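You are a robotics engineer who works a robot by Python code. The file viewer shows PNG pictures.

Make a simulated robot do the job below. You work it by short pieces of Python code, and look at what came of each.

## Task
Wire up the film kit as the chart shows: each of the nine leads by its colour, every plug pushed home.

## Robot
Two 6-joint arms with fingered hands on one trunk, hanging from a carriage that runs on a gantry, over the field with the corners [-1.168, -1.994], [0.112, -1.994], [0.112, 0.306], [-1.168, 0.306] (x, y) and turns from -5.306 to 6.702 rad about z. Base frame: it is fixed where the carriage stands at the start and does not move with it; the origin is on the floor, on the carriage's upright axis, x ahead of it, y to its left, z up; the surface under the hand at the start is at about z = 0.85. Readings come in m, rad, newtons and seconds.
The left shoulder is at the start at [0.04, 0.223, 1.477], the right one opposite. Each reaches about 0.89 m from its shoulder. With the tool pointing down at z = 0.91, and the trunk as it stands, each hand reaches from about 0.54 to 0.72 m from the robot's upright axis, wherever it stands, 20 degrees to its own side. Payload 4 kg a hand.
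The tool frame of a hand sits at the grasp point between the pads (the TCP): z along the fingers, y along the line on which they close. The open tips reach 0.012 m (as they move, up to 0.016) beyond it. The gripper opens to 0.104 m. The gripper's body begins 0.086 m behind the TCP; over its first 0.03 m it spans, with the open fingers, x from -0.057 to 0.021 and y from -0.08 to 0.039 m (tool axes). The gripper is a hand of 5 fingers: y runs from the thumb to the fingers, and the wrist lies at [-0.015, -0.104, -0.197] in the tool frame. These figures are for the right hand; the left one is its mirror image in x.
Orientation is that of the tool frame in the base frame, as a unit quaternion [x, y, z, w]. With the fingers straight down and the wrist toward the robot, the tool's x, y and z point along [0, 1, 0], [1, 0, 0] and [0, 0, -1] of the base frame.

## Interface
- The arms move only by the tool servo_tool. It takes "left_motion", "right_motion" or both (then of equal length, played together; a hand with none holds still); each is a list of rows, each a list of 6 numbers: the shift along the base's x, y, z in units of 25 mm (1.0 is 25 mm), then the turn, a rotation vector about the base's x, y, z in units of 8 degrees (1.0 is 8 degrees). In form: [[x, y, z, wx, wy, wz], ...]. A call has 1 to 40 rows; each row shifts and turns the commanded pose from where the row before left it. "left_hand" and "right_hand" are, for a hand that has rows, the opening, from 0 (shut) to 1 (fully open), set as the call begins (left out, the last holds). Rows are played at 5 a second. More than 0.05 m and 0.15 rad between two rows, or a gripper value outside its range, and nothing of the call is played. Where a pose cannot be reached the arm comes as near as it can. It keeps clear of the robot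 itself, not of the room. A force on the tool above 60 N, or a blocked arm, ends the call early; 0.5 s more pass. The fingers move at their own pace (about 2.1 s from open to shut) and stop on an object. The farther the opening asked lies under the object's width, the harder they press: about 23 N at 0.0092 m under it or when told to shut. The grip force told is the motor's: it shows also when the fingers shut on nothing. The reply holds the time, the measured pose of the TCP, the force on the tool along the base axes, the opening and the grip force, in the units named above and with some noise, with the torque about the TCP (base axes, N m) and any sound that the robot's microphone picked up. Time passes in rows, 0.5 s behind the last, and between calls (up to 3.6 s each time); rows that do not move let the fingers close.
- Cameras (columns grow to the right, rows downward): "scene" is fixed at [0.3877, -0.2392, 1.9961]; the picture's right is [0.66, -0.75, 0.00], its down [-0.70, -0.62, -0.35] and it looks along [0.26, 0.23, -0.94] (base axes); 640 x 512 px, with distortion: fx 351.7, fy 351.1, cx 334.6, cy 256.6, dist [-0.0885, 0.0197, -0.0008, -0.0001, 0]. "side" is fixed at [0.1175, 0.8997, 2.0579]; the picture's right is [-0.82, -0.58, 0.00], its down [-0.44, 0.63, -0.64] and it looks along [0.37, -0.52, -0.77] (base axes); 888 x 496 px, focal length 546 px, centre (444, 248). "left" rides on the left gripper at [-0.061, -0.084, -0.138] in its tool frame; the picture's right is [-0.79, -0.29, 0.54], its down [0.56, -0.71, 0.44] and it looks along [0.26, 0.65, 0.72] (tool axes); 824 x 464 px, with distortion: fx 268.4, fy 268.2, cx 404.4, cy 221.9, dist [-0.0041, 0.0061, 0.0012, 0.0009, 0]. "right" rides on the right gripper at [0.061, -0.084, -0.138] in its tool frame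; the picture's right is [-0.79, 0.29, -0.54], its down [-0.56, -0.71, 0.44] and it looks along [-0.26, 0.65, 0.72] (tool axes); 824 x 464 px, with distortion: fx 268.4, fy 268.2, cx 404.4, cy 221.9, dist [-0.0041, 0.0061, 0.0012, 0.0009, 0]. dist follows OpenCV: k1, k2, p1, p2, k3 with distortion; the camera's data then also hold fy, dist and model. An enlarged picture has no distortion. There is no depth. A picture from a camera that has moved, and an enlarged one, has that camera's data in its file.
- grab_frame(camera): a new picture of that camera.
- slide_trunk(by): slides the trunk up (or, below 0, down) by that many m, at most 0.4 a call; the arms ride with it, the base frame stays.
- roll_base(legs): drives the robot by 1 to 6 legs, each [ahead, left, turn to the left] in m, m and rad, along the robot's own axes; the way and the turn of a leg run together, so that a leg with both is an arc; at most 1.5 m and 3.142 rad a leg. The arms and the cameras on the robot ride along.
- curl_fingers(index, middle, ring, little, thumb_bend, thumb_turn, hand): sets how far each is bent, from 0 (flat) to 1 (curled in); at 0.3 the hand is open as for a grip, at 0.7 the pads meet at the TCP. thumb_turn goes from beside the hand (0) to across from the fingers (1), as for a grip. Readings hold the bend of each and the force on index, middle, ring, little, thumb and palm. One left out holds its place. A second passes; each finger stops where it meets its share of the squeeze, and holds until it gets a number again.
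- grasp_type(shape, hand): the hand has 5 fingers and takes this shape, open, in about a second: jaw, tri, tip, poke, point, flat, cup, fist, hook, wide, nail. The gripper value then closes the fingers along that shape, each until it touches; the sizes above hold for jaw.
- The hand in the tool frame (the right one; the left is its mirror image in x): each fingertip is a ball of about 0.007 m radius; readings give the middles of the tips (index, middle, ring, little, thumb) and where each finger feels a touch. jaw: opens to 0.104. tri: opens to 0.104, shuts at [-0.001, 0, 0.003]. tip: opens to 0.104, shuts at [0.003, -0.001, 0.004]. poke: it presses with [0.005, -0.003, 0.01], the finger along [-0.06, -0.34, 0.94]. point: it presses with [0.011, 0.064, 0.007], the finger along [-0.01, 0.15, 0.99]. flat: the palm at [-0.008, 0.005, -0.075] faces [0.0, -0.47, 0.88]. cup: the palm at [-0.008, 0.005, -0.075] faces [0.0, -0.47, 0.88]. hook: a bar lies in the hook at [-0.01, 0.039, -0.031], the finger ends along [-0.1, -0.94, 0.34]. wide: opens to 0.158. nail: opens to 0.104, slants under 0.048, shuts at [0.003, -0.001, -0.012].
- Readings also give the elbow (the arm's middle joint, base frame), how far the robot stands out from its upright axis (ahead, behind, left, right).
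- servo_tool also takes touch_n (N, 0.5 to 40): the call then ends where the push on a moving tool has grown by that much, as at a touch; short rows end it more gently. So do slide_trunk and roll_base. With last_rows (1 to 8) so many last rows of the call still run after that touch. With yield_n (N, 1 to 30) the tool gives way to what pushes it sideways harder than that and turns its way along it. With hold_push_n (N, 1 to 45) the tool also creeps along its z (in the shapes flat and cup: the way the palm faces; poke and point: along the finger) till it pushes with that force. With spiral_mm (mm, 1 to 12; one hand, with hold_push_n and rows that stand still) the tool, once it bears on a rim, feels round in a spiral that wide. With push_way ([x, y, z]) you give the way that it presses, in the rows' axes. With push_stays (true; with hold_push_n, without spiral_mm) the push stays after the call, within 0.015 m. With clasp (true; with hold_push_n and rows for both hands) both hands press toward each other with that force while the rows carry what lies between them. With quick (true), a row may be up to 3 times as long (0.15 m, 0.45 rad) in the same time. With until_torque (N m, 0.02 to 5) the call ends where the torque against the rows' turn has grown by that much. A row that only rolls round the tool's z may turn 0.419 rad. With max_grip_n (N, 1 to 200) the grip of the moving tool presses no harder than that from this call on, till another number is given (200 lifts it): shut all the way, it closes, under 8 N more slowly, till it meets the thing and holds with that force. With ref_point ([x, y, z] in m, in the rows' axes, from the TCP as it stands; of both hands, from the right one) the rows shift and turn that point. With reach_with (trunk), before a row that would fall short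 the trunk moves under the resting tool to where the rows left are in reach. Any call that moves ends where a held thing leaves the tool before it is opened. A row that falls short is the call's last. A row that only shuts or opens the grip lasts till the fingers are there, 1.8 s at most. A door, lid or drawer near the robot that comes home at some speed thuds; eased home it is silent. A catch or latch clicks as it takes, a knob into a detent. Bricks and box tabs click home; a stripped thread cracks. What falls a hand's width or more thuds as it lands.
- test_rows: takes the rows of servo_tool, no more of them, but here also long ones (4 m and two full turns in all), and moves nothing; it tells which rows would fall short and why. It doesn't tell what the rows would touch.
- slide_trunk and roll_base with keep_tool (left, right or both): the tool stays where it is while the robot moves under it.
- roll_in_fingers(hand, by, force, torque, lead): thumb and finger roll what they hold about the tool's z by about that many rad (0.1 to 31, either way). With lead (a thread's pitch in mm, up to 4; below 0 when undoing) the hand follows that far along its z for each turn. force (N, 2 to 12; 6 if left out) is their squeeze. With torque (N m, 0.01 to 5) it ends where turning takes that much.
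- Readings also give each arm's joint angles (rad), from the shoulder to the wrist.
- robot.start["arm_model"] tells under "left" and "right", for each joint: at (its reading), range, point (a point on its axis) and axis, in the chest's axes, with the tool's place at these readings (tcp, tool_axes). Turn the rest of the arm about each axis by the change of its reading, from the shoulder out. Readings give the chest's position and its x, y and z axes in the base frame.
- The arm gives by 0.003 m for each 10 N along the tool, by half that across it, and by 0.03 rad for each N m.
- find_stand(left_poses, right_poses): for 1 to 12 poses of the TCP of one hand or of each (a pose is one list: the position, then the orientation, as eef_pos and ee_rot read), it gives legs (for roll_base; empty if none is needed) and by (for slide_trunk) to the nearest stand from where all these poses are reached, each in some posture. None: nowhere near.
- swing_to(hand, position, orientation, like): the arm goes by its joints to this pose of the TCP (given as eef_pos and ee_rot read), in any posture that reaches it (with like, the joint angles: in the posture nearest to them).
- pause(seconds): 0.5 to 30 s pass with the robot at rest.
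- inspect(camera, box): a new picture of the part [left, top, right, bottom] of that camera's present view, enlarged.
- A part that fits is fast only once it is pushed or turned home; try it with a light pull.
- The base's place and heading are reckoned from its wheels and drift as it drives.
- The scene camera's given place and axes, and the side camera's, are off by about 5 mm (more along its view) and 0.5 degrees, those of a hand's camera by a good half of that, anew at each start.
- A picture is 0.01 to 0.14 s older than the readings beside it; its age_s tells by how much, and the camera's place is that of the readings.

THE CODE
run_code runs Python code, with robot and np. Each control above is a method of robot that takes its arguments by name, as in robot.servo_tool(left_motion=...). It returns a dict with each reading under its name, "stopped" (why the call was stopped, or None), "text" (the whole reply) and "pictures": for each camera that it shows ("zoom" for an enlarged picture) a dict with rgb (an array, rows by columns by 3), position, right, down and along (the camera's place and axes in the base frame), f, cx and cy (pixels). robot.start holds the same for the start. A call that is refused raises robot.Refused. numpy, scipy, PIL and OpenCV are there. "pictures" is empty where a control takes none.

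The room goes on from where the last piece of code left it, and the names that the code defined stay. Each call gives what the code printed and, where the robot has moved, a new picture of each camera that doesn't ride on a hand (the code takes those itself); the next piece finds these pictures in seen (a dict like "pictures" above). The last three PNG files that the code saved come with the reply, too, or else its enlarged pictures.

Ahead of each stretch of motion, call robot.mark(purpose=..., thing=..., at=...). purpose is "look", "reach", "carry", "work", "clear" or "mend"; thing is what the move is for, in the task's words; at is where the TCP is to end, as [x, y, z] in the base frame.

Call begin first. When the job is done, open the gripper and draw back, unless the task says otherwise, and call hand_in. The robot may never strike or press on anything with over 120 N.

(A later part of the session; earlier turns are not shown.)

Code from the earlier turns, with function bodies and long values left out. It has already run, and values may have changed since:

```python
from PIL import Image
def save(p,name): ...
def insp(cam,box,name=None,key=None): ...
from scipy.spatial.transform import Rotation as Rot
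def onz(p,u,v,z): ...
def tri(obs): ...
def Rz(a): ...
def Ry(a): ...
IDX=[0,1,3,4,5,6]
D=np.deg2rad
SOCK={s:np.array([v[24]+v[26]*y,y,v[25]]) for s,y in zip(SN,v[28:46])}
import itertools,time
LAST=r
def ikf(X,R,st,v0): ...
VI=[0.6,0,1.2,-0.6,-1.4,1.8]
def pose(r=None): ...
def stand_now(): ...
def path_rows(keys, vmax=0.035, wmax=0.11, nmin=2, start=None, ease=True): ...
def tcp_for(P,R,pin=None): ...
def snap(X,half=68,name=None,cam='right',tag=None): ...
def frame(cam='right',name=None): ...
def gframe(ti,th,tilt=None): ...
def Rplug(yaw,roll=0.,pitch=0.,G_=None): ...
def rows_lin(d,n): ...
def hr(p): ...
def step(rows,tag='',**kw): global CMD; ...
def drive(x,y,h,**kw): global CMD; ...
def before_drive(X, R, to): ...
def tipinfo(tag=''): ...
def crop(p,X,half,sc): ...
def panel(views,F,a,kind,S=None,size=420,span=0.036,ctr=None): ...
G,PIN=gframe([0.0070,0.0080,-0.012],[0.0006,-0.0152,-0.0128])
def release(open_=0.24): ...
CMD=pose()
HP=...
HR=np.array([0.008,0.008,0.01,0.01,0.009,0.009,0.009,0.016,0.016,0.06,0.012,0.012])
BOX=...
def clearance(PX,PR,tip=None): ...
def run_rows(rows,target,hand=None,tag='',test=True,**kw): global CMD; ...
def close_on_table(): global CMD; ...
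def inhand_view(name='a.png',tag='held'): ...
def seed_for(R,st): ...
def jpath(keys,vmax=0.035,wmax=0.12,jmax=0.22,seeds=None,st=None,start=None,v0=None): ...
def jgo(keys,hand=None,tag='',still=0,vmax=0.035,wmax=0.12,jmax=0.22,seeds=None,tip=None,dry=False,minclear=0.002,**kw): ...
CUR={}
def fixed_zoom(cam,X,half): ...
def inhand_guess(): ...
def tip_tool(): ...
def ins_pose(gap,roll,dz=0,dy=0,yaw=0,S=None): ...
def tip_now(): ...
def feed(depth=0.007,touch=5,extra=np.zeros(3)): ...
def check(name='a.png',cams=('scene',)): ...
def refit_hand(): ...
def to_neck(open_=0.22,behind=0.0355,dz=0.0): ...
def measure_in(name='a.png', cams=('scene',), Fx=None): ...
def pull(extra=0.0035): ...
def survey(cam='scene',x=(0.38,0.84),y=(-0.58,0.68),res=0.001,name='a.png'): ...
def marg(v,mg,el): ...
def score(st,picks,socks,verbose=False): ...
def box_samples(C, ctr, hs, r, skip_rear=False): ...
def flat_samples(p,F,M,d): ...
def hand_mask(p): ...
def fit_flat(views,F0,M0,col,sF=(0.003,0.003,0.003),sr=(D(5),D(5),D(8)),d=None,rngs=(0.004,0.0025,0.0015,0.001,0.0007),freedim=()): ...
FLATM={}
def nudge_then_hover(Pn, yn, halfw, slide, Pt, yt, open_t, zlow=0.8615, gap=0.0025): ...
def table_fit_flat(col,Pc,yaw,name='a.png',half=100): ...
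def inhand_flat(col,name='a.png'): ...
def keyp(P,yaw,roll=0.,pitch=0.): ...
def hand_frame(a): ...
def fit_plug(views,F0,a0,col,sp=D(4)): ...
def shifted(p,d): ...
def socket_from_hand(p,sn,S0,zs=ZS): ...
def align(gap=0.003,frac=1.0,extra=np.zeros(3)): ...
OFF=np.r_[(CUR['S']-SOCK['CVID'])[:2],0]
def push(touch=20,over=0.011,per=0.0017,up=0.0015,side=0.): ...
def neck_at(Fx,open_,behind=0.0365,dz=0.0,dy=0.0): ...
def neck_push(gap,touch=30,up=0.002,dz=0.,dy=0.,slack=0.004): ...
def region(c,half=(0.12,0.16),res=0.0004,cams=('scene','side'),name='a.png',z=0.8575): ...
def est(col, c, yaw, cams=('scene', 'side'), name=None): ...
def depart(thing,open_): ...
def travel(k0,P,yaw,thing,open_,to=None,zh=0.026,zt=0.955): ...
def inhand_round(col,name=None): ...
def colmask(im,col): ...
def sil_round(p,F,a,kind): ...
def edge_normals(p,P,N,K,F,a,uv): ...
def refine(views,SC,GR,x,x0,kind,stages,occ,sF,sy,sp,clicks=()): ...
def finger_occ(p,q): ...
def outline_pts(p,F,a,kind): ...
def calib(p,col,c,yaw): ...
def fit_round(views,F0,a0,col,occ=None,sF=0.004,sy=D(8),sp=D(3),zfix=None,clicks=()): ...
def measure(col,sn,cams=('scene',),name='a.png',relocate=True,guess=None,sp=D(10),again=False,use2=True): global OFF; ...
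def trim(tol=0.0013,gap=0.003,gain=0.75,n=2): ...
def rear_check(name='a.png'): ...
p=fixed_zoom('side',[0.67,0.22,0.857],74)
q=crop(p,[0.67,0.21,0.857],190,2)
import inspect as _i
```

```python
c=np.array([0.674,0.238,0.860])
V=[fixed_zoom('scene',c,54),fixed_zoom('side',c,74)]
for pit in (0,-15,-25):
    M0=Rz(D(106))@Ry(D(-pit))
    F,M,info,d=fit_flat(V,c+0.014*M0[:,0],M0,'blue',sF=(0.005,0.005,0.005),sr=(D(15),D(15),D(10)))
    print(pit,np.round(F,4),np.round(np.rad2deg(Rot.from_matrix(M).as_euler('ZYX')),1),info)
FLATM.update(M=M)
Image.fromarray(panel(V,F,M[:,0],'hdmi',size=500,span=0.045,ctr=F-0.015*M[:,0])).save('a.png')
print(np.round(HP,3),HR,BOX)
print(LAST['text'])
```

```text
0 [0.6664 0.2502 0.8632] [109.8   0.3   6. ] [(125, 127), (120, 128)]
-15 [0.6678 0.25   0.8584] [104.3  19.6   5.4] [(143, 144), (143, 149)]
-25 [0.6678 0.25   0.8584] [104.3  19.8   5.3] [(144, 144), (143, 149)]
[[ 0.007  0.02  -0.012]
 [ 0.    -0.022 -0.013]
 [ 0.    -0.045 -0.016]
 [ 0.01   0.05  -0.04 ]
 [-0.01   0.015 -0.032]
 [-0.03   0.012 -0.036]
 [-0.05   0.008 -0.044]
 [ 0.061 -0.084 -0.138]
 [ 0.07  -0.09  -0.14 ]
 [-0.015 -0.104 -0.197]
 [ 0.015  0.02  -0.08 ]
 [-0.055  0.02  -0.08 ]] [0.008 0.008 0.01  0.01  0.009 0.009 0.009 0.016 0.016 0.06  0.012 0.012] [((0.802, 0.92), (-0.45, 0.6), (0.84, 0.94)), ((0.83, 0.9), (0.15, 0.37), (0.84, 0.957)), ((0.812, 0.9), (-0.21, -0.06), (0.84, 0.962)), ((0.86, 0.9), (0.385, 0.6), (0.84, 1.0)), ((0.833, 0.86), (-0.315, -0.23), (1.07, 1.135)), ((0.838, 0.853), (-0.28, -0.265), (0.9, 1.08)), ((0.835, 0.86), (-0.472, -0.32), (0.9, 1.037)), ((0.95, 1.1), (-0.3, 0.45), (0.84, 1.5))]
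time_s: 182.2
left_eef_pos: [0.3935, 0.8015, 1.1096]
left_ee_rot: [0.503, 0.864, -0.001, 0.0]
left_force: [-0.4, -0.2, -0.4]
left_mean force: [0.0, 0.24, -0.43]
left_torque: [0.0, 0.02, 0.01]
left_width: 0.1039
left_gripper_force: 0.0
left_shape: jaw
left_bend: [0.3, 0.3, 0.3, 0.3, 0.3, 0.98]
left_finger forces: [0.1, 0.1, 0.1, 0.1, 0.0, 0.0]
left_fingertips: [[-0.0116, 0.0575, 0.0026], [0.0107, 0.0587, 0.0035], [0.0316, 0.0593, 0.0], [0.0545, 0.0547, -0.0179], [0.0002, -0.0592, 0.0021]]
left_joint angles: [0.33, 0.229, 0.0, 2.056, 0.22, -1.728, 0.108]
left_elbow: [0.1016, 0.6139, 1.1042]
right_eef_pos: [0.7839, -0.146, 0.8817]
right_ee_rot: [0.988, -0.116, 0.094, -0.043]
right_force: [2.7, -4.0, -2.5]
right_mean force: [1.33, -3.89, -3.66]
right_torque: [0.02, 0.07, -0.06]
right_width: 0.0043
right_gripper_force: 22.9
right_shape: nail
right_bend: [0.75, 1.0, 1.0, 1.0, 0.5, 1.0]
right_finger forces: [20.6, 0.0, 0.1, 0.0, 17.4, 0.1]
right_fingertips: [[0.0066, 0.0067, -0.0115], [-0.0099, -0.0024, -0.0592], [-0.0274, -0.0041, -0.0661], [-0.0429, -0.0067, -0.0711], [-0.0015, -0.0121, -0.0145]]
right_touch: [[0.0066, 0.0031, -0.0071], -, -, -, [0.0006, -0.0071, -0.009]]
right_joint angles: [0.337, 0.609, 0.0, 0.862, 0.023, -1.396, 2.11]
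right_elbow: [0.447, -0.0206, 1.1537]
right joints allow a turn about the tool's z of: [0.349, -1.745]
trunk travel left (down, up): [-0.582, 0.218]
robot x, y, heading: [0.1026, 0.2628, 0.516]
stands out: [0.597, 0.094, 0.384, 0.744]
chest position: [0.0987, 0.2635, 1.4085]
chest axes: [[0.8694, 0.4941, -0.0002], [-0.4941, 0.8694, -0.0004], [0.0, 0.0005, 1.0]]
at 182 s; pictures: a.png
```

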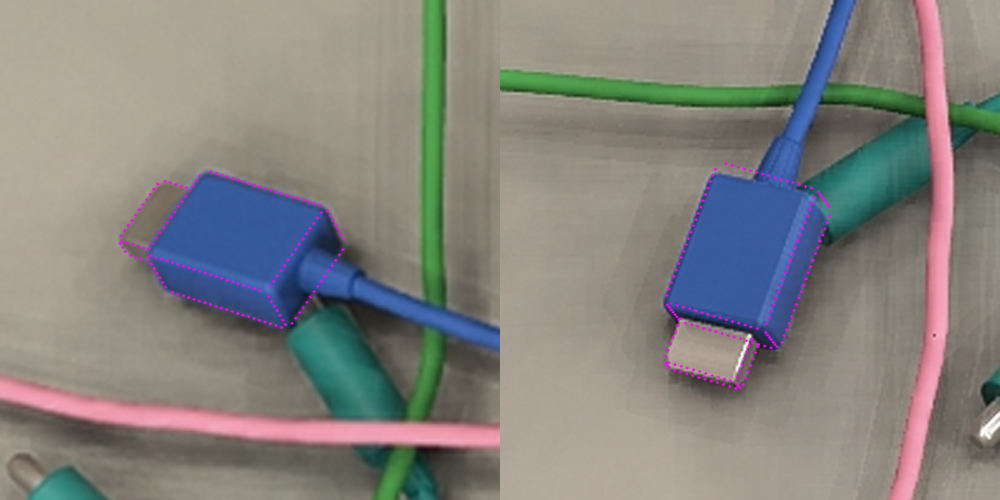

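```python
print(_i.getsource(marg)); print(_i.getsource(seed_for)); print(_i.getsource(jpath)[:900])
FB,MB=F.copy(),M.copy()
Pg=FB-0.018*MB[:,0]+0.0035*MB[:,2]+OFF-[0,0,0.0031]; print('grip',Pg)
def sc_pose(st,keys):
    m=9
    for X,R in keys:
        v,mg,el=ikf(X,R,st,seed_for(R,st)); m=min(m,marg(v,mg,el))
    return m
ks=[keyp(Pg+[0,0,dz],D(104.3),D(5),D(-13)) for dz in (0,0.06)]
print('now',sc_pose(stand_now(),ks))
out=[]
for s in itertools.product((0.1,0.05,0.0,-0.05),(0.297,0.26,0.2),range(25,75,5)):
    out.append((round(float(sc_pose((s[0],s[1],D(s[2]),1.41),ks)),2),s))
out.sort(reverse=True); print(out[:25])
ks2=[keyp(SOCK['MONVID']+d,0,0,D(7)) for d in ([-0.015,0,0],[-0.08,0,0.02])]
out=[]
for s in itertools.product((0.1,0.05,0.0),(0.2,0.15,0.1,0.05,0,-0.05),range(0,60,5)):
    st=(s[0],s[1],D(s[2]),1.41); m=9
    for X,R in ks2: v,mg,el=ikf(X,R,st,VI); m=min(m,marg(v,mg,el))
    out.append((round(float(m),2),s))
out.sort(reverse=True); print(out[:25]); print(clearance([k[0] for k in ks2],[k[1] for k in ks2]))
```

```text
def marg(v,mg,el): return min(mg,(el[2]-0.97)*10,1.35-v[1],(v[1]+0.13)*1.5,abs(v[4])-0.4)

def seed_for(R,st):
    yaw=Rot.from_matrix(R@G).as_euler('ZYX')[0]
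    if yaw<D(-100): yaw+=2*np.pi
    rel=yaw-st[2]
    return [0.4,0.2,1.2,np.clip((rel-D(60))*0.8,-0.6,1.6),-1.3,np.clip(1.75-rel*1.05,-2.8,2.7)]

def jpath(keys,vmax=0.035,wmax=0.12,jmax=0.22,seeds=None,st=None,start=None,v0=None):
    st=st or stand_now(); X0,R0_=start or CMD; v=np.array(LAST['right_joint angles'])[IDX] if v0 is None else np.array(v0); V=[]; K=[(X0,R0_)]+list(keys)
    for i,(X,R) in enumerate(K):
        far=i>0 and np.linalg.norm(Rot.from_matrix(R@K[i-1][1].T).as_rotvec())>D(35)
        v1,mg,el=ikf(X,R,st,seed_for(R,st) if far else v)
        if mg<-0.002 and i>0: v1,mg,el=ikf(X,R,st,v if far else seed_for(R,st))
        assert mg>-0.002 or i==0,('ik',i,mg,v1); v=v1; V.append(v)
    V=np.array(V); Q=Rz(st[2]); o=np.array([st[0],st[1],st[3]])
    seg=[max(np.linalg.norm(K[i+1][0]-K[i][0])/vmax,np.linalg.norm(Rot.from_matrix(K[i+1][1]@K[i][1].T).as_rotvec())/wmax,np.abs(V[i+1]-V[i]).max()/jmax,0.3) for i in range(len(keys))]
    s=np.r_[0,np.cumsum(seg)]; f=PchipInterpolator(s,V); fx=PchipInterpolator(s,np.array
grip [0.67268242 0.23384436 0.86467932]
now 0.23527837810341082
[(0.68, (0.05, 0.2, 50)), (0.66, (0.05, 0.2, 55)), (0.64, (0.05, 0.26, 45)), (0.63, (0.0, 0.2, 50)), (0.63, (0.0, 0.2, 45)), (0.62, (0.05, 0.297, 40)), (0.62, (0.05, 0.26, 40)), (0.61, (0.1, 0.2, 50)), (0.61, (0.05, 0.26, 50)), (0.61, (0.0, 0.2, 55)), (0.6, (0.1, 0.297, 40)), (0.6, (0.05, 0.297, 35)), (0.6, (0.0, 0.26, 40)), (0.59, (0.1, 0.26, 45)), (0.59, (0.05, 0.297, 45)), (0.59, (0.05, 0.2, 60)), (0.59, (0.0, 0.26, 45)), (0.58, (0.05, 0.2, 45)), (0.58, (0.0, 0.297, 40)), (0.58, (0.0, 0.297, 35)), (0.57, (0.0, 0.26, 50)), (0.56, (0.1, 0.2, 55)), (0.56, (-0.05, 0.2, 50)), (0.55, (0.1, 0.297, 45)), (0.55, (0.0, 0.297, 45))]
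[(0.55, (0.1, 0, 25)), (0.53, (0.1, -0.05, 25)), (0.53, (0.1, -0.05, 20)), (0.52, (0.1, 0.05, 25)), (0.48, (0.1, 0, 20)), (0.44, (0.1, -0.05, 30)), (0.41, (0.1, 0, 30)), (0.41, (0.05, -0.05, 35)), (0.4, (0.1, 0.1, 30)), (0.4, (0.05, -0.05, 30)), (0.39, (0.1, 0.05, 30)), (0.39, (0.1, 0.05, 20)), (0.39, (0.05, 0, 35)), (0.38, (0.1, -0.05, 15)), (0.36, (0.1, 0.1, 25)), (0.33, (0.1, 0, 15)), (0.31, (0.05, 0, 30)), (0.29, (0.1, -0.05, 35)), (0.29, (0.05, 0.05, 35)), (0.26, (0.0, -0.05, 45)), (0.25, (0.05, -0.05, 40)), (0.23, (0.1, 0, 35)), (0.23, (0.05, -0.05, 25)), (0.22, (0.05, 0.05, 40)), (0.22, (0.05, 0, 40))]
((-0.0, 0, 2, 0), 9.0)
at 182 s; pictures: none, as the robot has not moved
```

```python
k0=depart('pink lead',0.2)
yb,rb_,pb=D(104.3),D(5),D(-13)
robot.mark(purpose='reach',thing='blue lead, second plug',at=[float(x) for x in np.round(Pg,3)])
k2=keyp(Pg+[0,0,0.07],yb,rb_,pb); k3=keyp(Pg+[0,0,0.028],yb,rb_,pb)
mid=k0[0]*0.75+k2[0]*0.25; mid[2]=0.955; mid[0]=min(mid[0],0.73)
Rm=Rot.from_rotvec(0.2*Rot.from_matrix(k2[1]@k0[1].T).as_rotvec()).as_matrix()@k0[1]
jgo([k0],tag='off',vmax=0.02,dry=True)
jgo([k0,(mid,Rm),k2,k3],dry=True,vmax=0.04,wmax=0.13)
```

```text
open t 184.3   X [ 0.785  -0.1408  0.8822] F [-1.9, 6.9, 3.6] T [-0.26, -0.04, -0.1] w 0.023 ff 8.0 0.0 0.1
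  path {'n': 4, 'margin': 0.55, 'min_q6': 1.41, 'max_q2': 0.71, 'elbow_z': 1.146, 'end': [0.07, 0.71, 1.27, 0.13, -1.46, 2.3]} clear ((0.004, 0, 2, 0), 0.04)
  path {'n': 20, 'margin': 0.33, 'min_q6': 1.15, 'max_q2': 0.75, 'elbow_z': 1.067, 'end': [0.03, 0.03, 1.64, -0.21, -1.15, 0.64]} clear ((0.004, 1, 2, 0), 0.042)
at 184 s; pictures: scene, side
```

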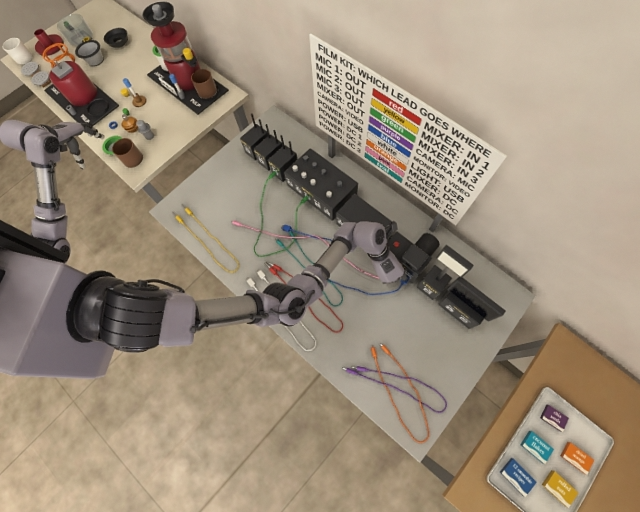

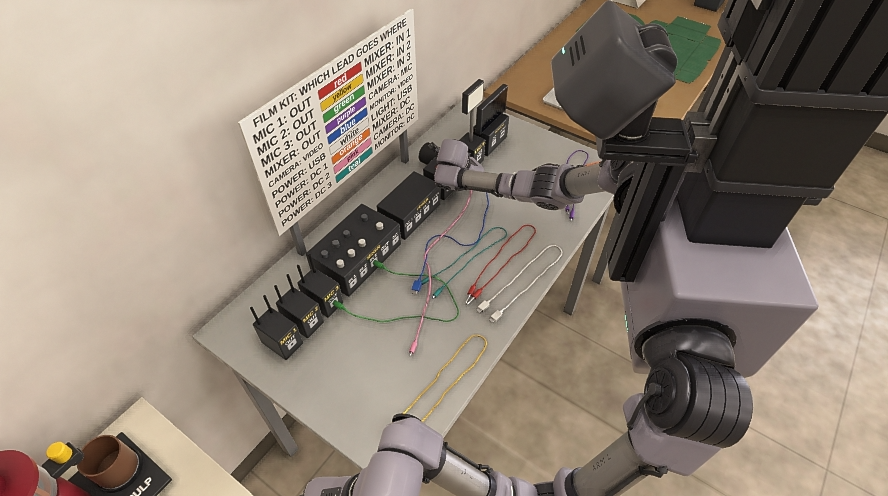

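```python
jgo([k0,(mid,Rm),k2,k3],hand=0.2,still=1,tag='hover',vmax=0.04,wmax=0.13) if False else None
rows,PX,PR,info=jpath([k0,(mid,Rm),k2,k3],0.04,0.13,0.22,None)
# first rows with the small opening, the rest while the fingers open for the HDMI plug
n0=4
run_rows(rows[:n0],(PX[n0],PR[n0]),None,'off',test=False)
run_rows(rows[n0:]+[[0]*6],k3,0.31,'hover'); tipinfo()
frame(); p=hr(snap(FB+OFF-[0,0,0.0031]-0.01*MB[:,0],110,tag='blue table'))
F,M,info,d=fit_flat([p],FB+OFF-[0,0,0.0031],MB,'blue',sF=(0.004,0.004,0.0005),sr=(D(2),D(2),D(5)))
FLATM.update(M=M); print(np.round(F,4),np.round(np.rad2deg(Rot.from_matrix(M).as_euler('ZYX')),1),info)
Image.fromarray(panel([p],F,M[:,0],'hdmi',size=560,span=0.06,ctr=F-0.01*M[:,0])).save('a.png')
check('b.png')
```

```text
off t 185.6   X [ 0.758 -0.112  0.943] F [0.3, 0.0, -0.1] T [-0.06, 0.01, 0.0] w 0.0233 ff 0.0 0.1 0.1
    err mm [ 2.9 -1.1  2.5] deg [-0.3 -0.   0.2]
hover t 189.3   X [0.6778 0.2312 0.8825] F [0.0, 0.7, -0.4] T [-0.05, -0.03, 0.0] w 0.0319 ff 0.0 0.0 0.1
    err mm [ 2.7 -0.1  2.8] deg [-0.  -0.1  0.2]
    tips z [0.8937 0.897 ] [ 0.0079  0.0222 -0.0123] [ 0.0007 -0.0233 -0.0126] dist 0.0461 gf 0.1
[0.6677 0.2495 0.8554] [105.9  18.8   5.4] [(99, 109)]
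at 189 s; pictures: scene, side, a.png, b.png
```

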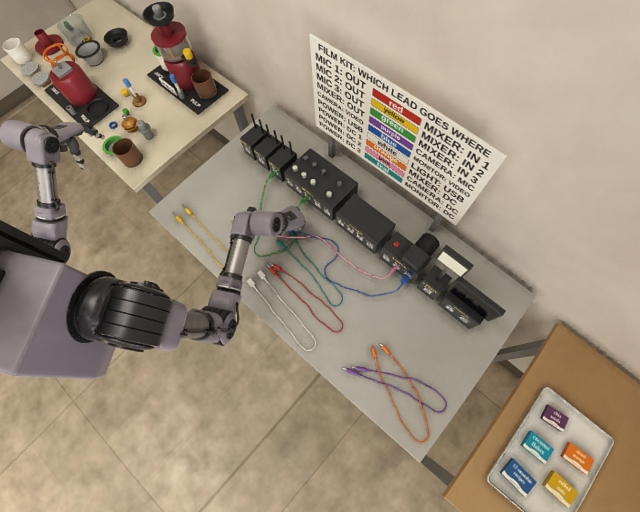

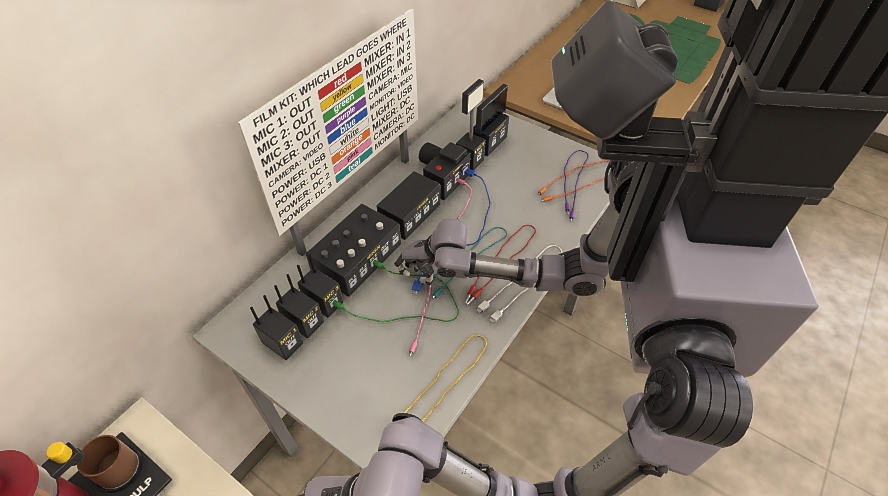

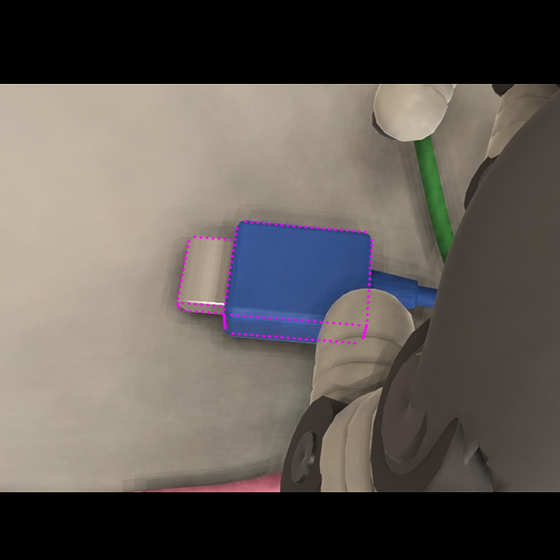

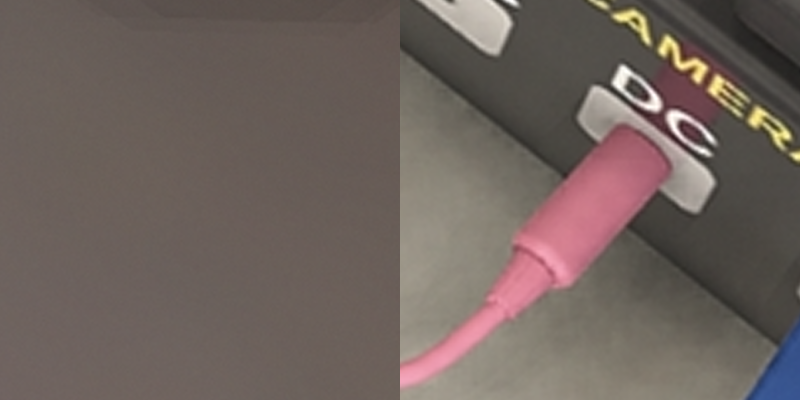

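```python
yb=D(105.3); R=Rplug(yb,rb_,pb); Pg=F-0.0178*M[:,0]+0.003*M[:,2]; print(Pg)
bias=pose()[0]-CMD[0]
Xt=tcp_for(Pg,R,PIN+[0,0.001,0])-0.5*bias
rows,_,_=path_rows([(Xt+[0,0,0.010],R),(Xt,R)],0.005,0.06,start=CMD,ease=False)
step(rows+[[0]*6],'down',touch_n=3.0); tipinfo()
X,R=pose(); print('pinch vs plug',np.round(M.T@(X+R@PIN-F)*1000,1))
frame(); p=hr(snap(F-0.012*M[:,0],110,tag='blue pre'))
Image.fromarray(panel([p],F,M[:,0],'hdmi',size=460,span=0.045,ctr=F-0.01*M[:,0])).save('a.png')
```

```text
[0.6722997  0.23434691 0.86398485]
down t 191.1   X [0.6732 0.2345 0.8524] F [0.5, 0.5, 0.0] T [0.03, -0.01, 0.0] w 0.0319 ff 0.1 0.0 0.1
    tips z [0.8635 0.8669] [ 0.0079  0.0222 -0.0123] [ 0.0007 -0.0233 -0.0126] dist 0.0461 gf 0.1
pinch vs plug [-15.4   1.    5.2]
at 191 s; pictures: scene, side, a.png
```

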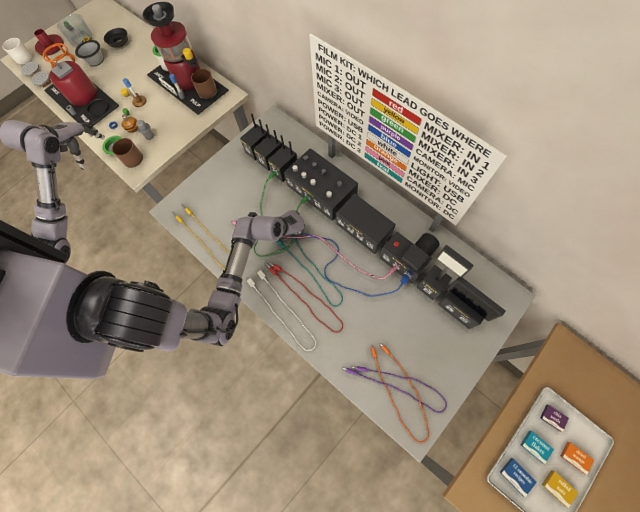

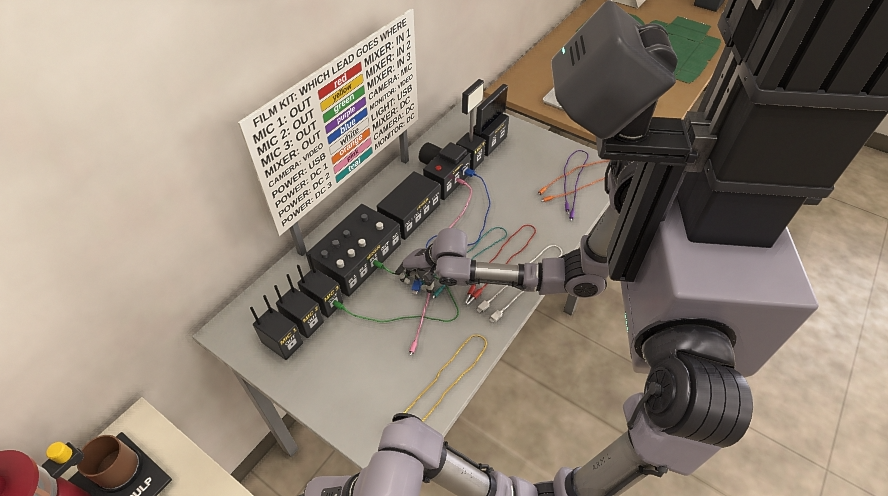

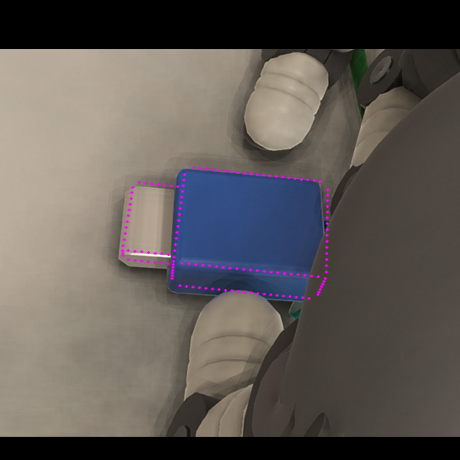

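```python
d=M@np.array([-0.0028,-0.0004,-0.002])
step(rows_lin(d,1),'settle')
step([[0]*6]*4,'close',right_hand=0.0,max_grip_n=5); tipinfo()
robot.mark(purpose='carry',thing='blue lead, second plug to MONITOR VIDEO',at=[0.76,-0.417,0.887])
step(rows_lin([0,0,0.024],3),'lift',max_grip_n=200); tipinfo()
CUR.clear()
X,R=pose(); A=hr(inhand_view(None)); T=np.array(LAST['right_fingertips']); g,m=gframe(T[0],T[4])
M0=R@G@Ry(D(6))
F,M,info,d=fit_flat([A],X+R@m+0.018*M0[:,0]-0.003*M0[:,2],M0,'blue',sr=(D(5),D(10),D(8)))
print('in hand',info,np.round(g.T@(R.T@(F-X)-m)*1000,1),np.round(np.rad2deg(Rot.from_matrix(M).as_euler('ZYX')),1), 'rel to G',np.round(np.rad2deg(Rot.from_matrix((R@G).T@M).as_euler('ZYX')),1))
FLATM.update(M=M); Image.fromarray(panel([A],F,M[:,0],'hdmi',span=0.028,ctr=F-0.008*M[:,0])).save('a.png')
CUR.update(F=R.T@(F-X),M=R.T@M,a=R.T@M[:,0],up=R.T@M[:,2],col='blue')
```

```text
settle t 191.8   X [0.6756 0.2301 0.8493] F [0.3, 0.4, 1.2] T [0.01, -0.02, 0.01] w 0.0319 ff 0.0 0.1 0.1
close t 193.5   X [0.6756 0.2299 0.8493] F [-0.3, 1.2, 0.6] T [-0.01, 0.01, 0.01] w 0.0175 ff 3.9 4.0 0.0
    tips z [0.8621 0.8637] [ 0.0064  0.0132 -0.0134] [ 0.0001 -0.0198 -0.0128] dist 0.0336 gf 4.4
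lift t 194.6   X [0.6766 0.232  0.8732] F [0.4, -0.6, -0.4] T [0.0, 0.03, 0.0] w 0.0141 ff 20.6 20.6 0.1
    tips z [0.8855 0.888 ] [ 0.0073  0.0112 -0.0126] [-0.0011 -0.017  -0.0136] dist 0.0294 gf 23.6
in hand [(94, 121)] [17.5  1.2 -5.2] [114.1  18.5  10. ] rel to G [7.6 6.3 3. ]
at 195 s; pictures: scene, side, a.png
```

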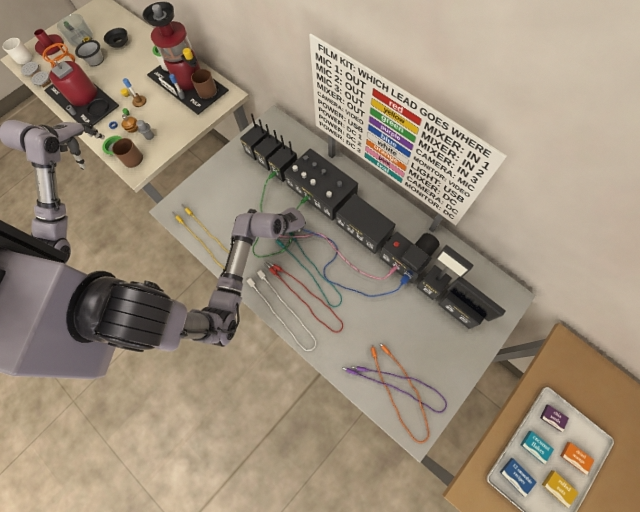

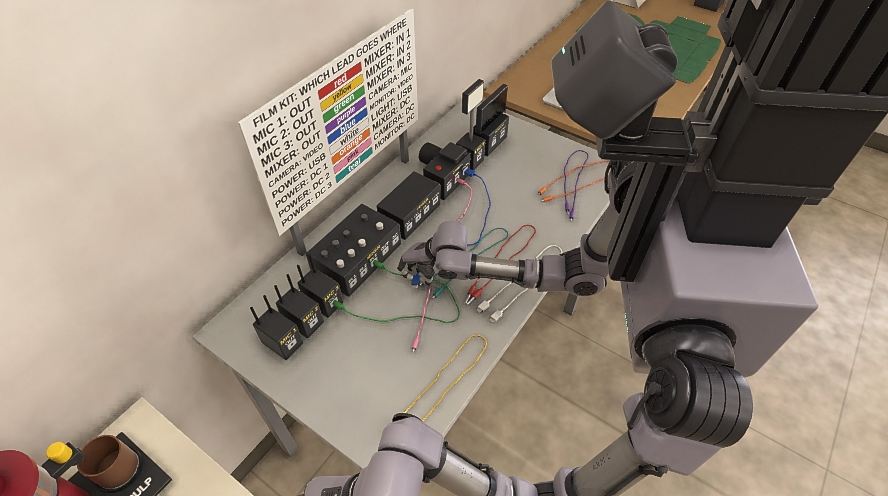

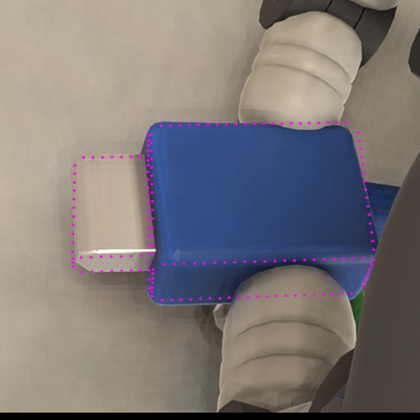

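```python
sn='MONVID'; CUR['S']=np.r_[(SOCK[sn]+OFF)[:2],0.887]; CUR['zs']=0.887
to=(0.1,0.02,D(25))
kb=before_drive(*keyp([0.70,-0.417,0.99],D(5),0,D(8)),to); print(kb[0])
k1=keyp([0.665,0.19,0.99],D(95),D(3),D(0)); k2=keyp([0.655,0.06,1.05],D(55),0,D(12))
jgo([k1,k2,kb],vmax=0.04,wmax=0.13,tag='carry',tip=tip_tool())
drive(*to)
T=survey('scene',name='a.png')
```

```text
[ 0.73757626 -0.12760384  0.97696687]
  path {'n': 21, 'margin': -0.22, 'min_q6': 1.13, 'max_q2': 1.41, 'elbow_z': 1.065, 'end': [-0.28, 0.88, 1.72, 0.15, -1.5, 2.57]} clear ((0.054, 21, 12, 2), 0.037)
Traceback (most recent call last):
  File "code111", line 5, in <module>
    jgo([k1,k2,kb],vmax=0.04,wmax=0.13,tag='carry',tip=tip_tool())
    ~~~^^^^^^^^^^^^^^^^^^^^^^^^^^^^^^^^^^^^^^^^^^^^^^^^^^^^^^^^^^^
  File "code56", line 31, in jgo
    assert c[0][0]>minclear and info['elbow_z']>0.96 and info['margin']>-0.003 and len(rows)+still<=40
           ^^^^^^^^^^^^^^^^^^^^^^^^^^^^^^^^^^^^^^^^^^^^^^^^^^^^^^^^^^^^^^^^^^^^^^^^^^^^^^^^^^^^^^^^^^^
AssertionError
at 195 s; pictures: none, as the robot has not moved
```

```python
for z1,z2,x2,p2,y2 in [(0.97,1.02,0.68,20,55),(0.97,1.04,0.70,20,55),(0.97,1.05,0.70,25,45),(0.96,1.0,0.68,15,50),(0.97,1.06,0.70,25,60)]:
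    k1=keyp([0.67,0.19,z1],D(95),D(3),D(5)); k2=keyp([x2,0.06,z2],D(y2),0,D(p2))
    print(z1,z2,x2,p2,y2); jgo([k1,k2,kb],vmax=0.04,wmax=0.13,dry=True,tip=tip_tool())
```

```text
0.97 1.02 0.68 20 55
  path {'n': 19, 'margin': 0.26, 'min_q6': 0.99, 'max_q2': 1.07, 'elbow_z': 1.065, 'end': [-0.28, 0.88, 1.72, 0.15, -1.5, 2.57]} clear ((0.054, 19, 12, 2), 0.033)
0.97 1.04 0.7 20 55
  path {'n': 19, 'margin': 0.13, 'min_q6': 1.0, 'max_q2': 1.23, 'elbow_z': 1.065, 'end': [-0.28, 0.88, 1.72, 0.15, -1.5, 2.57]} clear ((0.054, 19, 12, 2), 0.033)
0.97 1.05 0.7 25 45
  path {'n': 19, 'margin': 0.32, 'min_q6': 1.13, 'max_q2': 0.96, 'elbow_z': 1.065, 'end': [-0.28, 0.88, 1.72, 0.15, -1.5, 2.57]} clear ((0.054, 19, 12, 2), 0.033)
0.96 1.0 0.68 15 50
  path {'n': 17, 'margin': 0.43, 'min_q6': 1.13, 'max_q2': 0.89, 'elbow_z': 1.065, 'end': [-0.28, 0.88, 1.72, 0.15, -1.5, 2.57]} clear ((0.054, 17, 12, 2), 0.032)
0.97 1.06 0.7 25 60
Traceback (most recent call last):
  File "code112", line 3, in <module>
    print(z1,z2,x2,p2,y2); jgo([k1,k2,kb],vmax=0.04,wmax=0.13,dry=True,tip=tip_tool())
                           ~~~^^^^^^^^^^^^^^^^^^^^^^^^^^^^^^^^^^^^^^^^^^^^^^^^^^^^^^^^
  File "code56", line 29, in jgo
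    rows,PX,PR,info=jpath(keys,vmax,wmax,jmax,seeds); c=clearance(PX,PR,tip); print('  path',info,'clear',c)
                    ~~~~~^^^^^^^^^^^^^^^^^^^^^^^^^^^
  File "code56", line 13, in jpath
    assert mg>-0.002 or i==0,('ik',i,mg,v1); v=v1; V.append(v)
           ^^^^^^^^^^^^^^^^^
AssertionError: ('ik', 2, np.float64(-0.01127192477300726), array([-0.78104171,  1.28658567,  2.10101883, -0.13344213, -0.82715434,  2.84722124]))
at 195 s; pictures: none, as the robot has not moved
```

```python
k1=keyp([0.67,0.19,0.97],D(95),D(3),D(5)); k2=keyp([0.69,0.06,1.04],D(45),0,D(25))
jgo([k1,k2,kb],vmax=0.04,wmax=0.13,tag='carry',tip=tip_tool())
drive(*to)
T=survey('scene',name='a.png')
```

```text
path {'n': 19, 'margin': 0.32, 'min_q6': 1.13, 'max_q2': 0.94, 'elbow_z': 1.065, 'end': [-0.28, 0.88, 1.72, 0.15, -1.5, 2.57]} clear ((0.054, 19, 12, 2), 0.033)
carry t 198.9   X [ 0.7402 -0.1257  0.9773] F [0.6, -0.5, 0.7] T [-0.02, 0.0, -0.01] w 0.0139 ff 20.5 20.2 0.1
    err mm [2.6 1.9 0.3] deg [0.2 0.3 0.1]
leg [-0.114 -0.215] -0.08 max x,y [0.104 0.251]
drive t 200.9   X [ 0.7013 -0.413   0.9775] F [-0.1, -0.5, -0.7] T [0.04, -0.03, -0.02] w 0.0139 ff 20.4 20.4 0.1
   stand [0.0969, 0.0319, 0.438]
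at 201 s; pictures: scene, side, a.png
```

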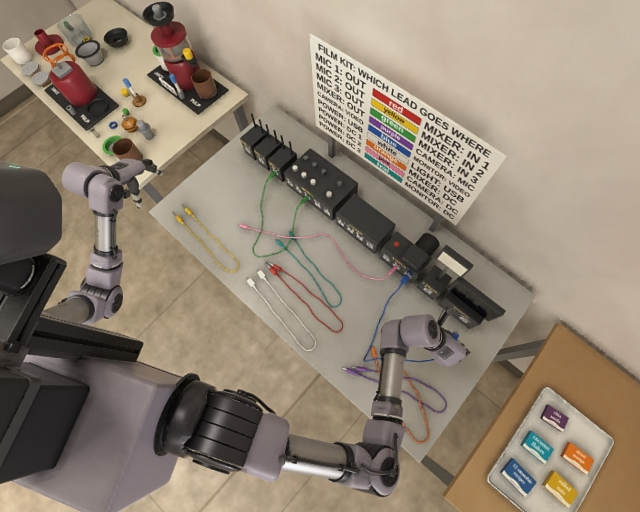

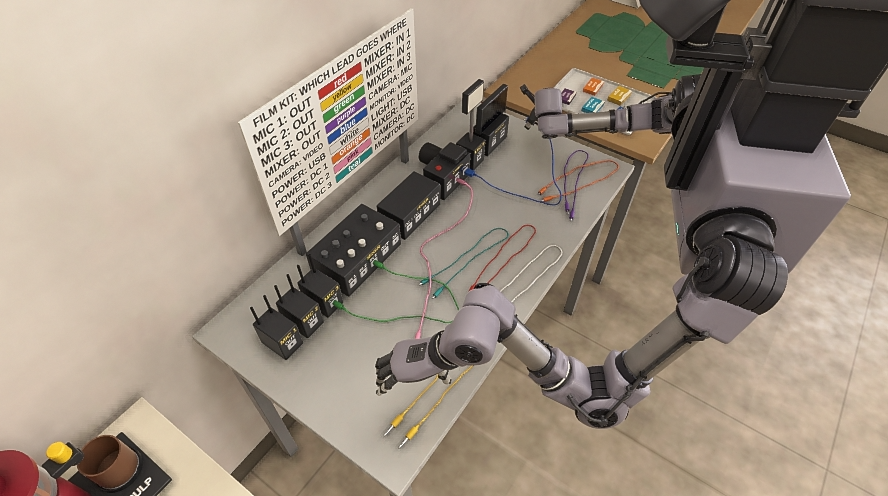

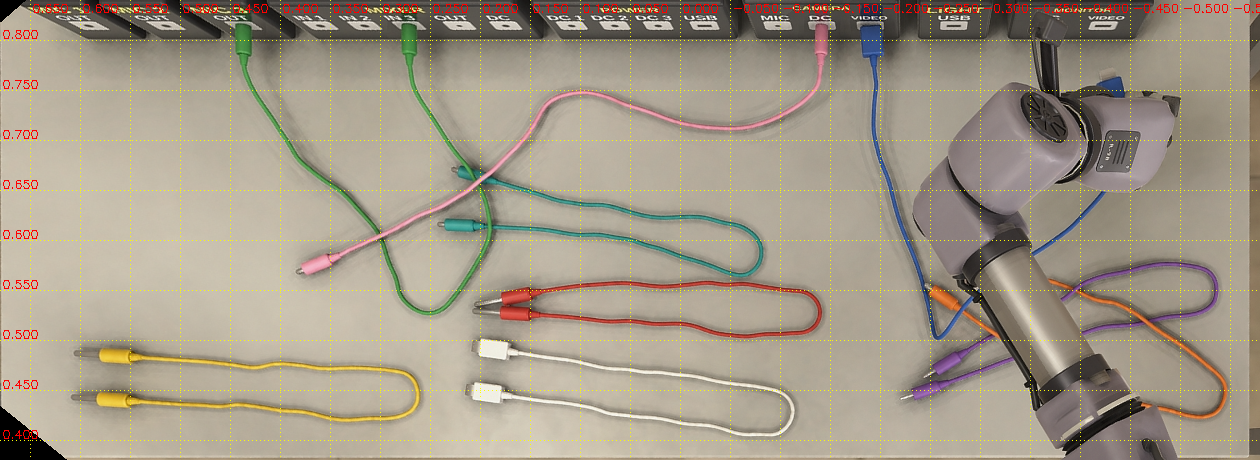

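```python
T=region((0.60,-0.36),(0.2,0.22),0.0006,name='a.png')
p=insp('side',[460,90,700,230]); save(p,'b.png')
```

```text
at 201 s; pictures: a.png, b.png
```

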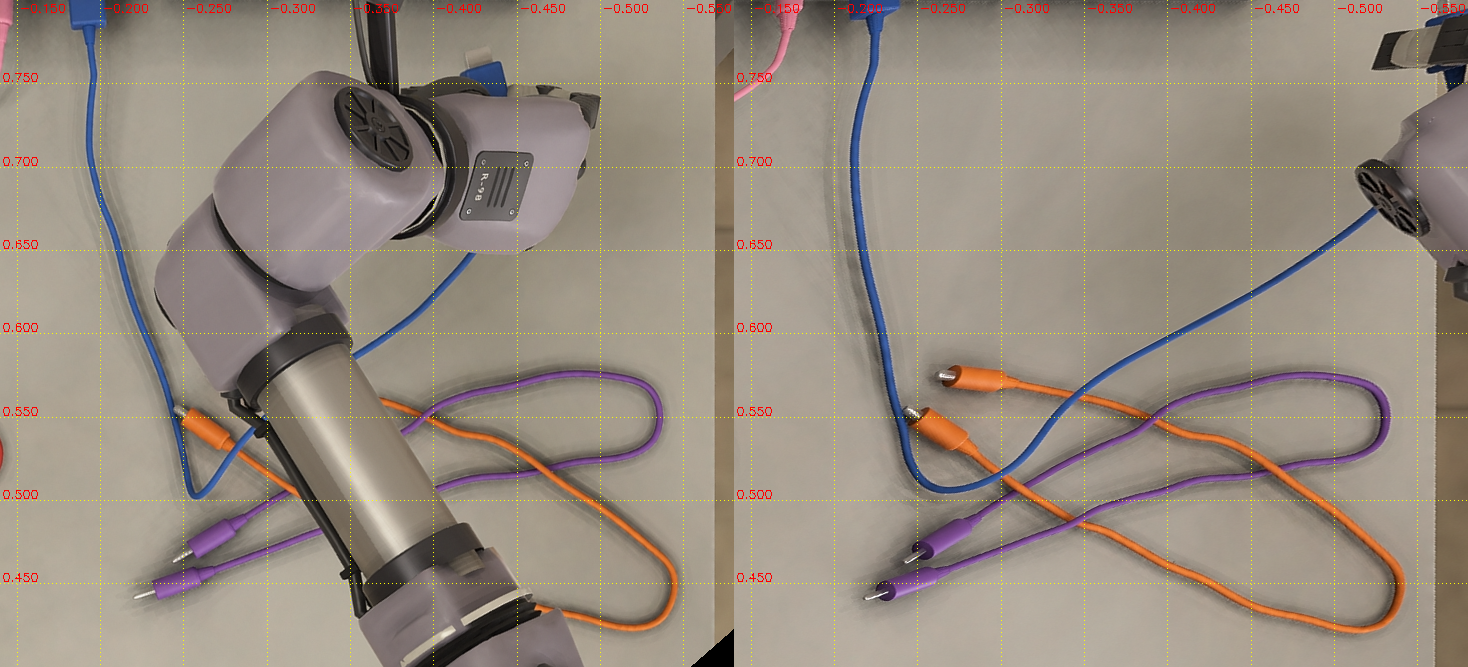

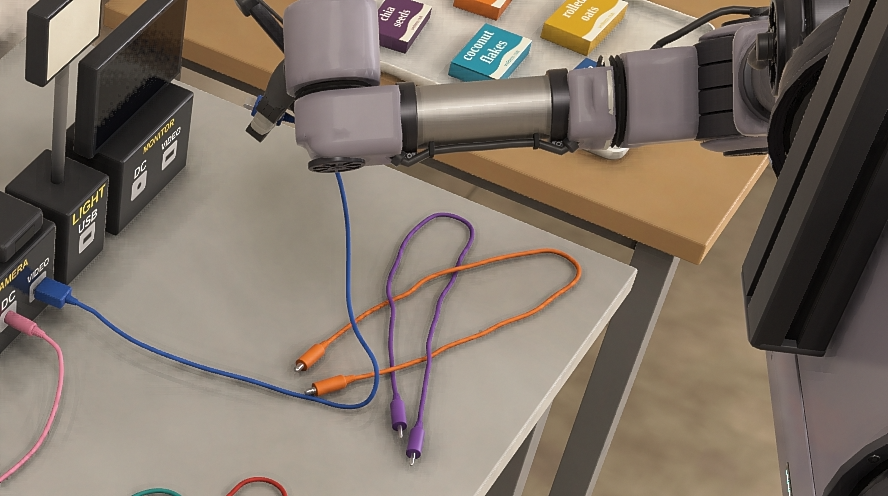

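```python
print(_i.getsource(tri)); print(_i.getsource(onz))
S0=robot.start['pictures']
try: print(tri([(S0['scene'],537,445),(S0['side'],593,104)]))
except Exception as e: print(e)
kA=keyp([0.70,-0.555,1.075],D(-15),0,D(22)); kB=keyp([0.69,-0.665,0.945],D(-35),0,D(8)); 
jgo([kA,kB],dry=True,tip=tip_tool(),vmax=0.04)
```

```text
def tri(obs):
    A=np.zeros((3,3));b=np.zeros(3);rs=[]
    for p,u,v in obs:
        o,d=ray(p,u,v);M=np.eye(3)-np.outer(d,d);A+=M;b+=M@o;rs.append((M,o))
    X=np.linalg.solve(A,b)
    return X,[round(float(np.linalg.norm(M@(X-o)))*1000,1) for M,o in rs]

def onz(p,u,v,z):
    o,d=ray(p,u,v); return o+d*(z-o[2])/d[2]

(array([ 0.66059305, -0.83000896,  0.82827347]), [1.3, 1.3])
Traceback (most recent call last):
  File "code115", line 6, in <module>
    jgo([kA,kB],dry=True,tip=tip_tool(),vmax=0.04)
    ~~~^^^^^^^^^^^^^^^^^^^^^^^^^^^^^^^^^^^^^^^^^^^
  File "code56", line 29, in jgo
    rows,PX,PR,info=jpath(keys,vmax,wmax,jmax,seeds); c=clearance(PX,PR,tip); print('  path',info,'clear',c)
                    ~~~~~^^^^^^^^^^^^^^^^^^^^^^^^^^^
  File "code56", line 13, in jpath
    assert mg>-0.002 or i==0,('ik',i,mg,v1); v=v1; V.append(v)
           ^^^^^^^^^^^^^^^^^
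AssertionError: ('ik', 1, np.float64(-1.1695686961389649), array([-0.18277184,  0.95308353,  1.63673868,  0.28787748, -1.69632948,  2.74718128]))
at 201 s; pictures: none, as the robot has not moved
```

```python
st=stand_now(); v0=np.array(LAST['right_joint angles'])[IDX]; print(v0)
for P in ([0.70,-0.555,1.075],[0.68,-0.555,1.075],[0.66,-0.57,1.075],[0.69,-0.665,0.945],[0.66,-0.665,0.945],[0.66,-0.64,0.93]):
    for yw in (10,0,-10,-25):
        o=[]
        for pt in (0,10,20):
            X,R=keyp(P,D(yw),0,D(pt)); v,mg,el=ikf(X,R,st,v0); o.append(round(float(marg(v,mg,el)),2))
        print(P,yw,o)
```

```text
[-0.25   0.867  1.698  0.148 -1.499  2.539]
[0.7, -0.555, 1.075] 10 [-1.27, -2.07, -3.25]
[0.7, -0.555, 1.075] 0 [-0.86, -1.45, -2.1]
[0.7, -0.555, 1.075] -10 [-0.3, -0.91, -1.54]
[0.7, -0.555, 1.075] -25 [0.15, -0.13, -0.39]
[0.68, -0.555, 1.075] 10 [-1.6, -2.8, -3.96]
[0.68, -0.555, 1.075] 0 [-1.19, -1.74, -2.59]
[0.68, -0.555, 1.075] -10 [-0.83, -1.28, -1.97]
[0.68, -0.555, 1.075] -25 [-0.12, -0.3, -1.11]
[0.66, -0.57, 1.075] 10 [-2.03, -3.51, -4.93]
[0.66, -0.57, 1.075] 0 [-1.63, -1.99, -3.25]
[0.66, -0.57, 1.075] -10 [-1.26, -1.75, -2.72]
[0.66, -0.57, 1.075] -25 [-0.62, -1.16, -1.34]
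[0.69, -0.665, 0.945] 10 [0.32, 0.23, 0.02]
[0.69, -0.665, 0.945] 0 [0.36, 0.33, 0.21]
[0.69, -0.665, 0.945] -10 [0.31, 0.37, 0.3]
[0.69, -0.665, 0.945] -25 [-0.15, 0.3, 0.24]
[0.66, -0.665, 0.945] 10 [-2.62, -1.85, -0.02]
[0.66, -0.665, 0.945] 0 [0.27, 0.24, -2.24]
[0.66, -0.665, 0.945] -10 [0.33, 0.29, 0.11]
[0.66, -0.665, 0.945] -25 [0.35, 0.37, 0.1]
[0.66, -0.64, 0.93] 10 [0.27, 0.22, 0.04]
[0.66, -0.64, 0.93] 0 [0.31, 0.29, 0.1]
[0.66, -0.64, 0.93] -10 [0.36, 0.34, 0.09]
[0.66, -0.64, 0.93] -25 [0.44, 0.32, 0.07]
at 201 s; pictures: none, as the robot has not moved
```

```python
for P in ([0.73,-0.56,1.06],[0.73,-0.60,1.06],[0.72,-0.62,1.04],[0.72,-0.52,1.05],[0.72,-0.68,0.95]):
    for yw in (0,-10,-20,-30):
        o=[]
        for pt in (0,10,20):
            X,R=keyp(P,D(yw),0,D(pt)); v,mg,el=ikf(X,R,st,v0); o.append(round(float(marg(v,mg,el)),2))
        print(P,yw,o,np.round(v,2))
```

```text
[0.73, -0.56, 1.06] 0 [-0.19, -0.39, -0.96] [-1.07  1.76  1.6   0.61 -0.79  3.  ]
[0.73, -0.56, 1.06] -10 [0.2, -0.04, -0.26] [-0.68  1.46  1.54  0.58 -1.12  3.  ]
[0.73, -0.56, 1.06] -20 [0.32, 0.22, 0.02] [-0.32  1.2   1.46  0.43 -1.4   2.98]
[0.73, -0.56, 1.06] -30 [0.25, 0.32, 0.1] [-0.06  1.04  1.33  0.28 -1.58  2.91]
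[0.73, -0.6, 1.06] 0 [-0.25, -0.35, -1.05] [-1.11  1.75  1.49  0.64 -0.66  3.  ]
[0.73, -0.6, 1.06] -10 [0.19, -0.18, -0.41] [-0.45  1.27  1.39  0.5  -1.15  2.9 ]
[0.73, -0.6, 1.06] -20 [0.3, 0.2, 0.05] [-0.36  1.25  1.35  0.49 -1.28  2.95]
[0.73, -0.6, 1.06] -30 [0.37, 0.32, 0.14] [-0.07  1.08  1.22  0.32 -1.48  2.87]
[0.72, -0.62, 1.04] 0 [-0.33, -0.19, -0.66] [-1.15  1.72  1.36  0.55 -0.55  3.  ]
[0.72, -0.62, 1.04] -10 [0.21, -0.29, -0.3] [-0.71  1.41  1.34  0.57 -0.94  3.  ]
[0.72, -0.62, 1.04] -20 [0.31, 0.21, 0.08] [-0.36  1.21  1.28  0.46 -1.21  2.93]
[0.72, -0.62, 1.04] -30 [0.39, 0.32, 0.14] [-0.09  1.07  1.16  0.32 -1.39  2.87]
[0.72, -0.52, 1.05] 0 [-0.02, -0.32, -0.76] [-1.04  1.73  1.7   0.55 -0.91  3.  ]
[0.72, -0.52, 1.05] -10 [0.22, 0.05, -0.27] [-0.68  1.43  1.64  0.52 -1.22  3.  ]
[0.72, -0.52, 1.05] -20 [0.25, 0.23, 0.0] [-0.3   1.12  1.56  0.35 -1.51  3.  ]
[0.72, -0.52, 1.05] -30 [0.16, 0.24, 0.05] [-0.08  0.98  1.44  0.23 -1.67  2.96]
[0.72, -0.68, 0.95] 0 [-0.18, 0.22, 0.16] [-0.04  0.96  0.66  0.31 -0.56  2.34]
[0.72, -0.68, 0.95] -10 [-0.39, -0.07, 0.3] [ 0.08  0.92  0.6   0.19 -0.7   2.47]
[0.72, -0.68, 0.95] -20 [-0.68, -0.23, 0.12] [ 0.28  0.88  0.42  0.05 -0.78  2.55]
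[0.72, -0.68, 0.95] -30 [-0.89, -0.57, -0.16] [ 0.41  0.84  0.31 -0.04 -0.87  2.63]
at 201 s; pictures: none, as the robot has not moved
```

```python
kA=keyp([0.725,-0.565,1.07],D(-28),0,D(6)); kB=keyp([0.69,-0.662,0.945],D(-12),0,D(8))
k00=keyp([0.72,-0.47,1.045],D(-15),0,D(6))
jgo([k00,kA,kB],tip=tip_tool(),vmax=0.035,tag='swing')
T=region((0.60,-0.40),(0.2,0.24),0.0007,name='a.png')
```

```text
path {'n': 13, 'margin': 0.27, 'min_q6': 0.99, 'max_q2': 1.08, 'elbow_z': 1.194, 'end': [-0.04, 0.97, 0.8, 0.34, -0.99, 2.38]} clear ((0.086, 4, 12, 6), 0.098)
swing t 204.0   X [ 0.6925 -0.6653  0.9324] F [-0.1, -0.4, 0.5] T [-0.02, -0.03, -0.03] w 0.013 ff 21.0 21.0 0.1
    err mm [ 1.4 -0.1  0.4] deg [-0.  -0.2 -0.3]
at 204 s; pictures: scene, side, a.png
```

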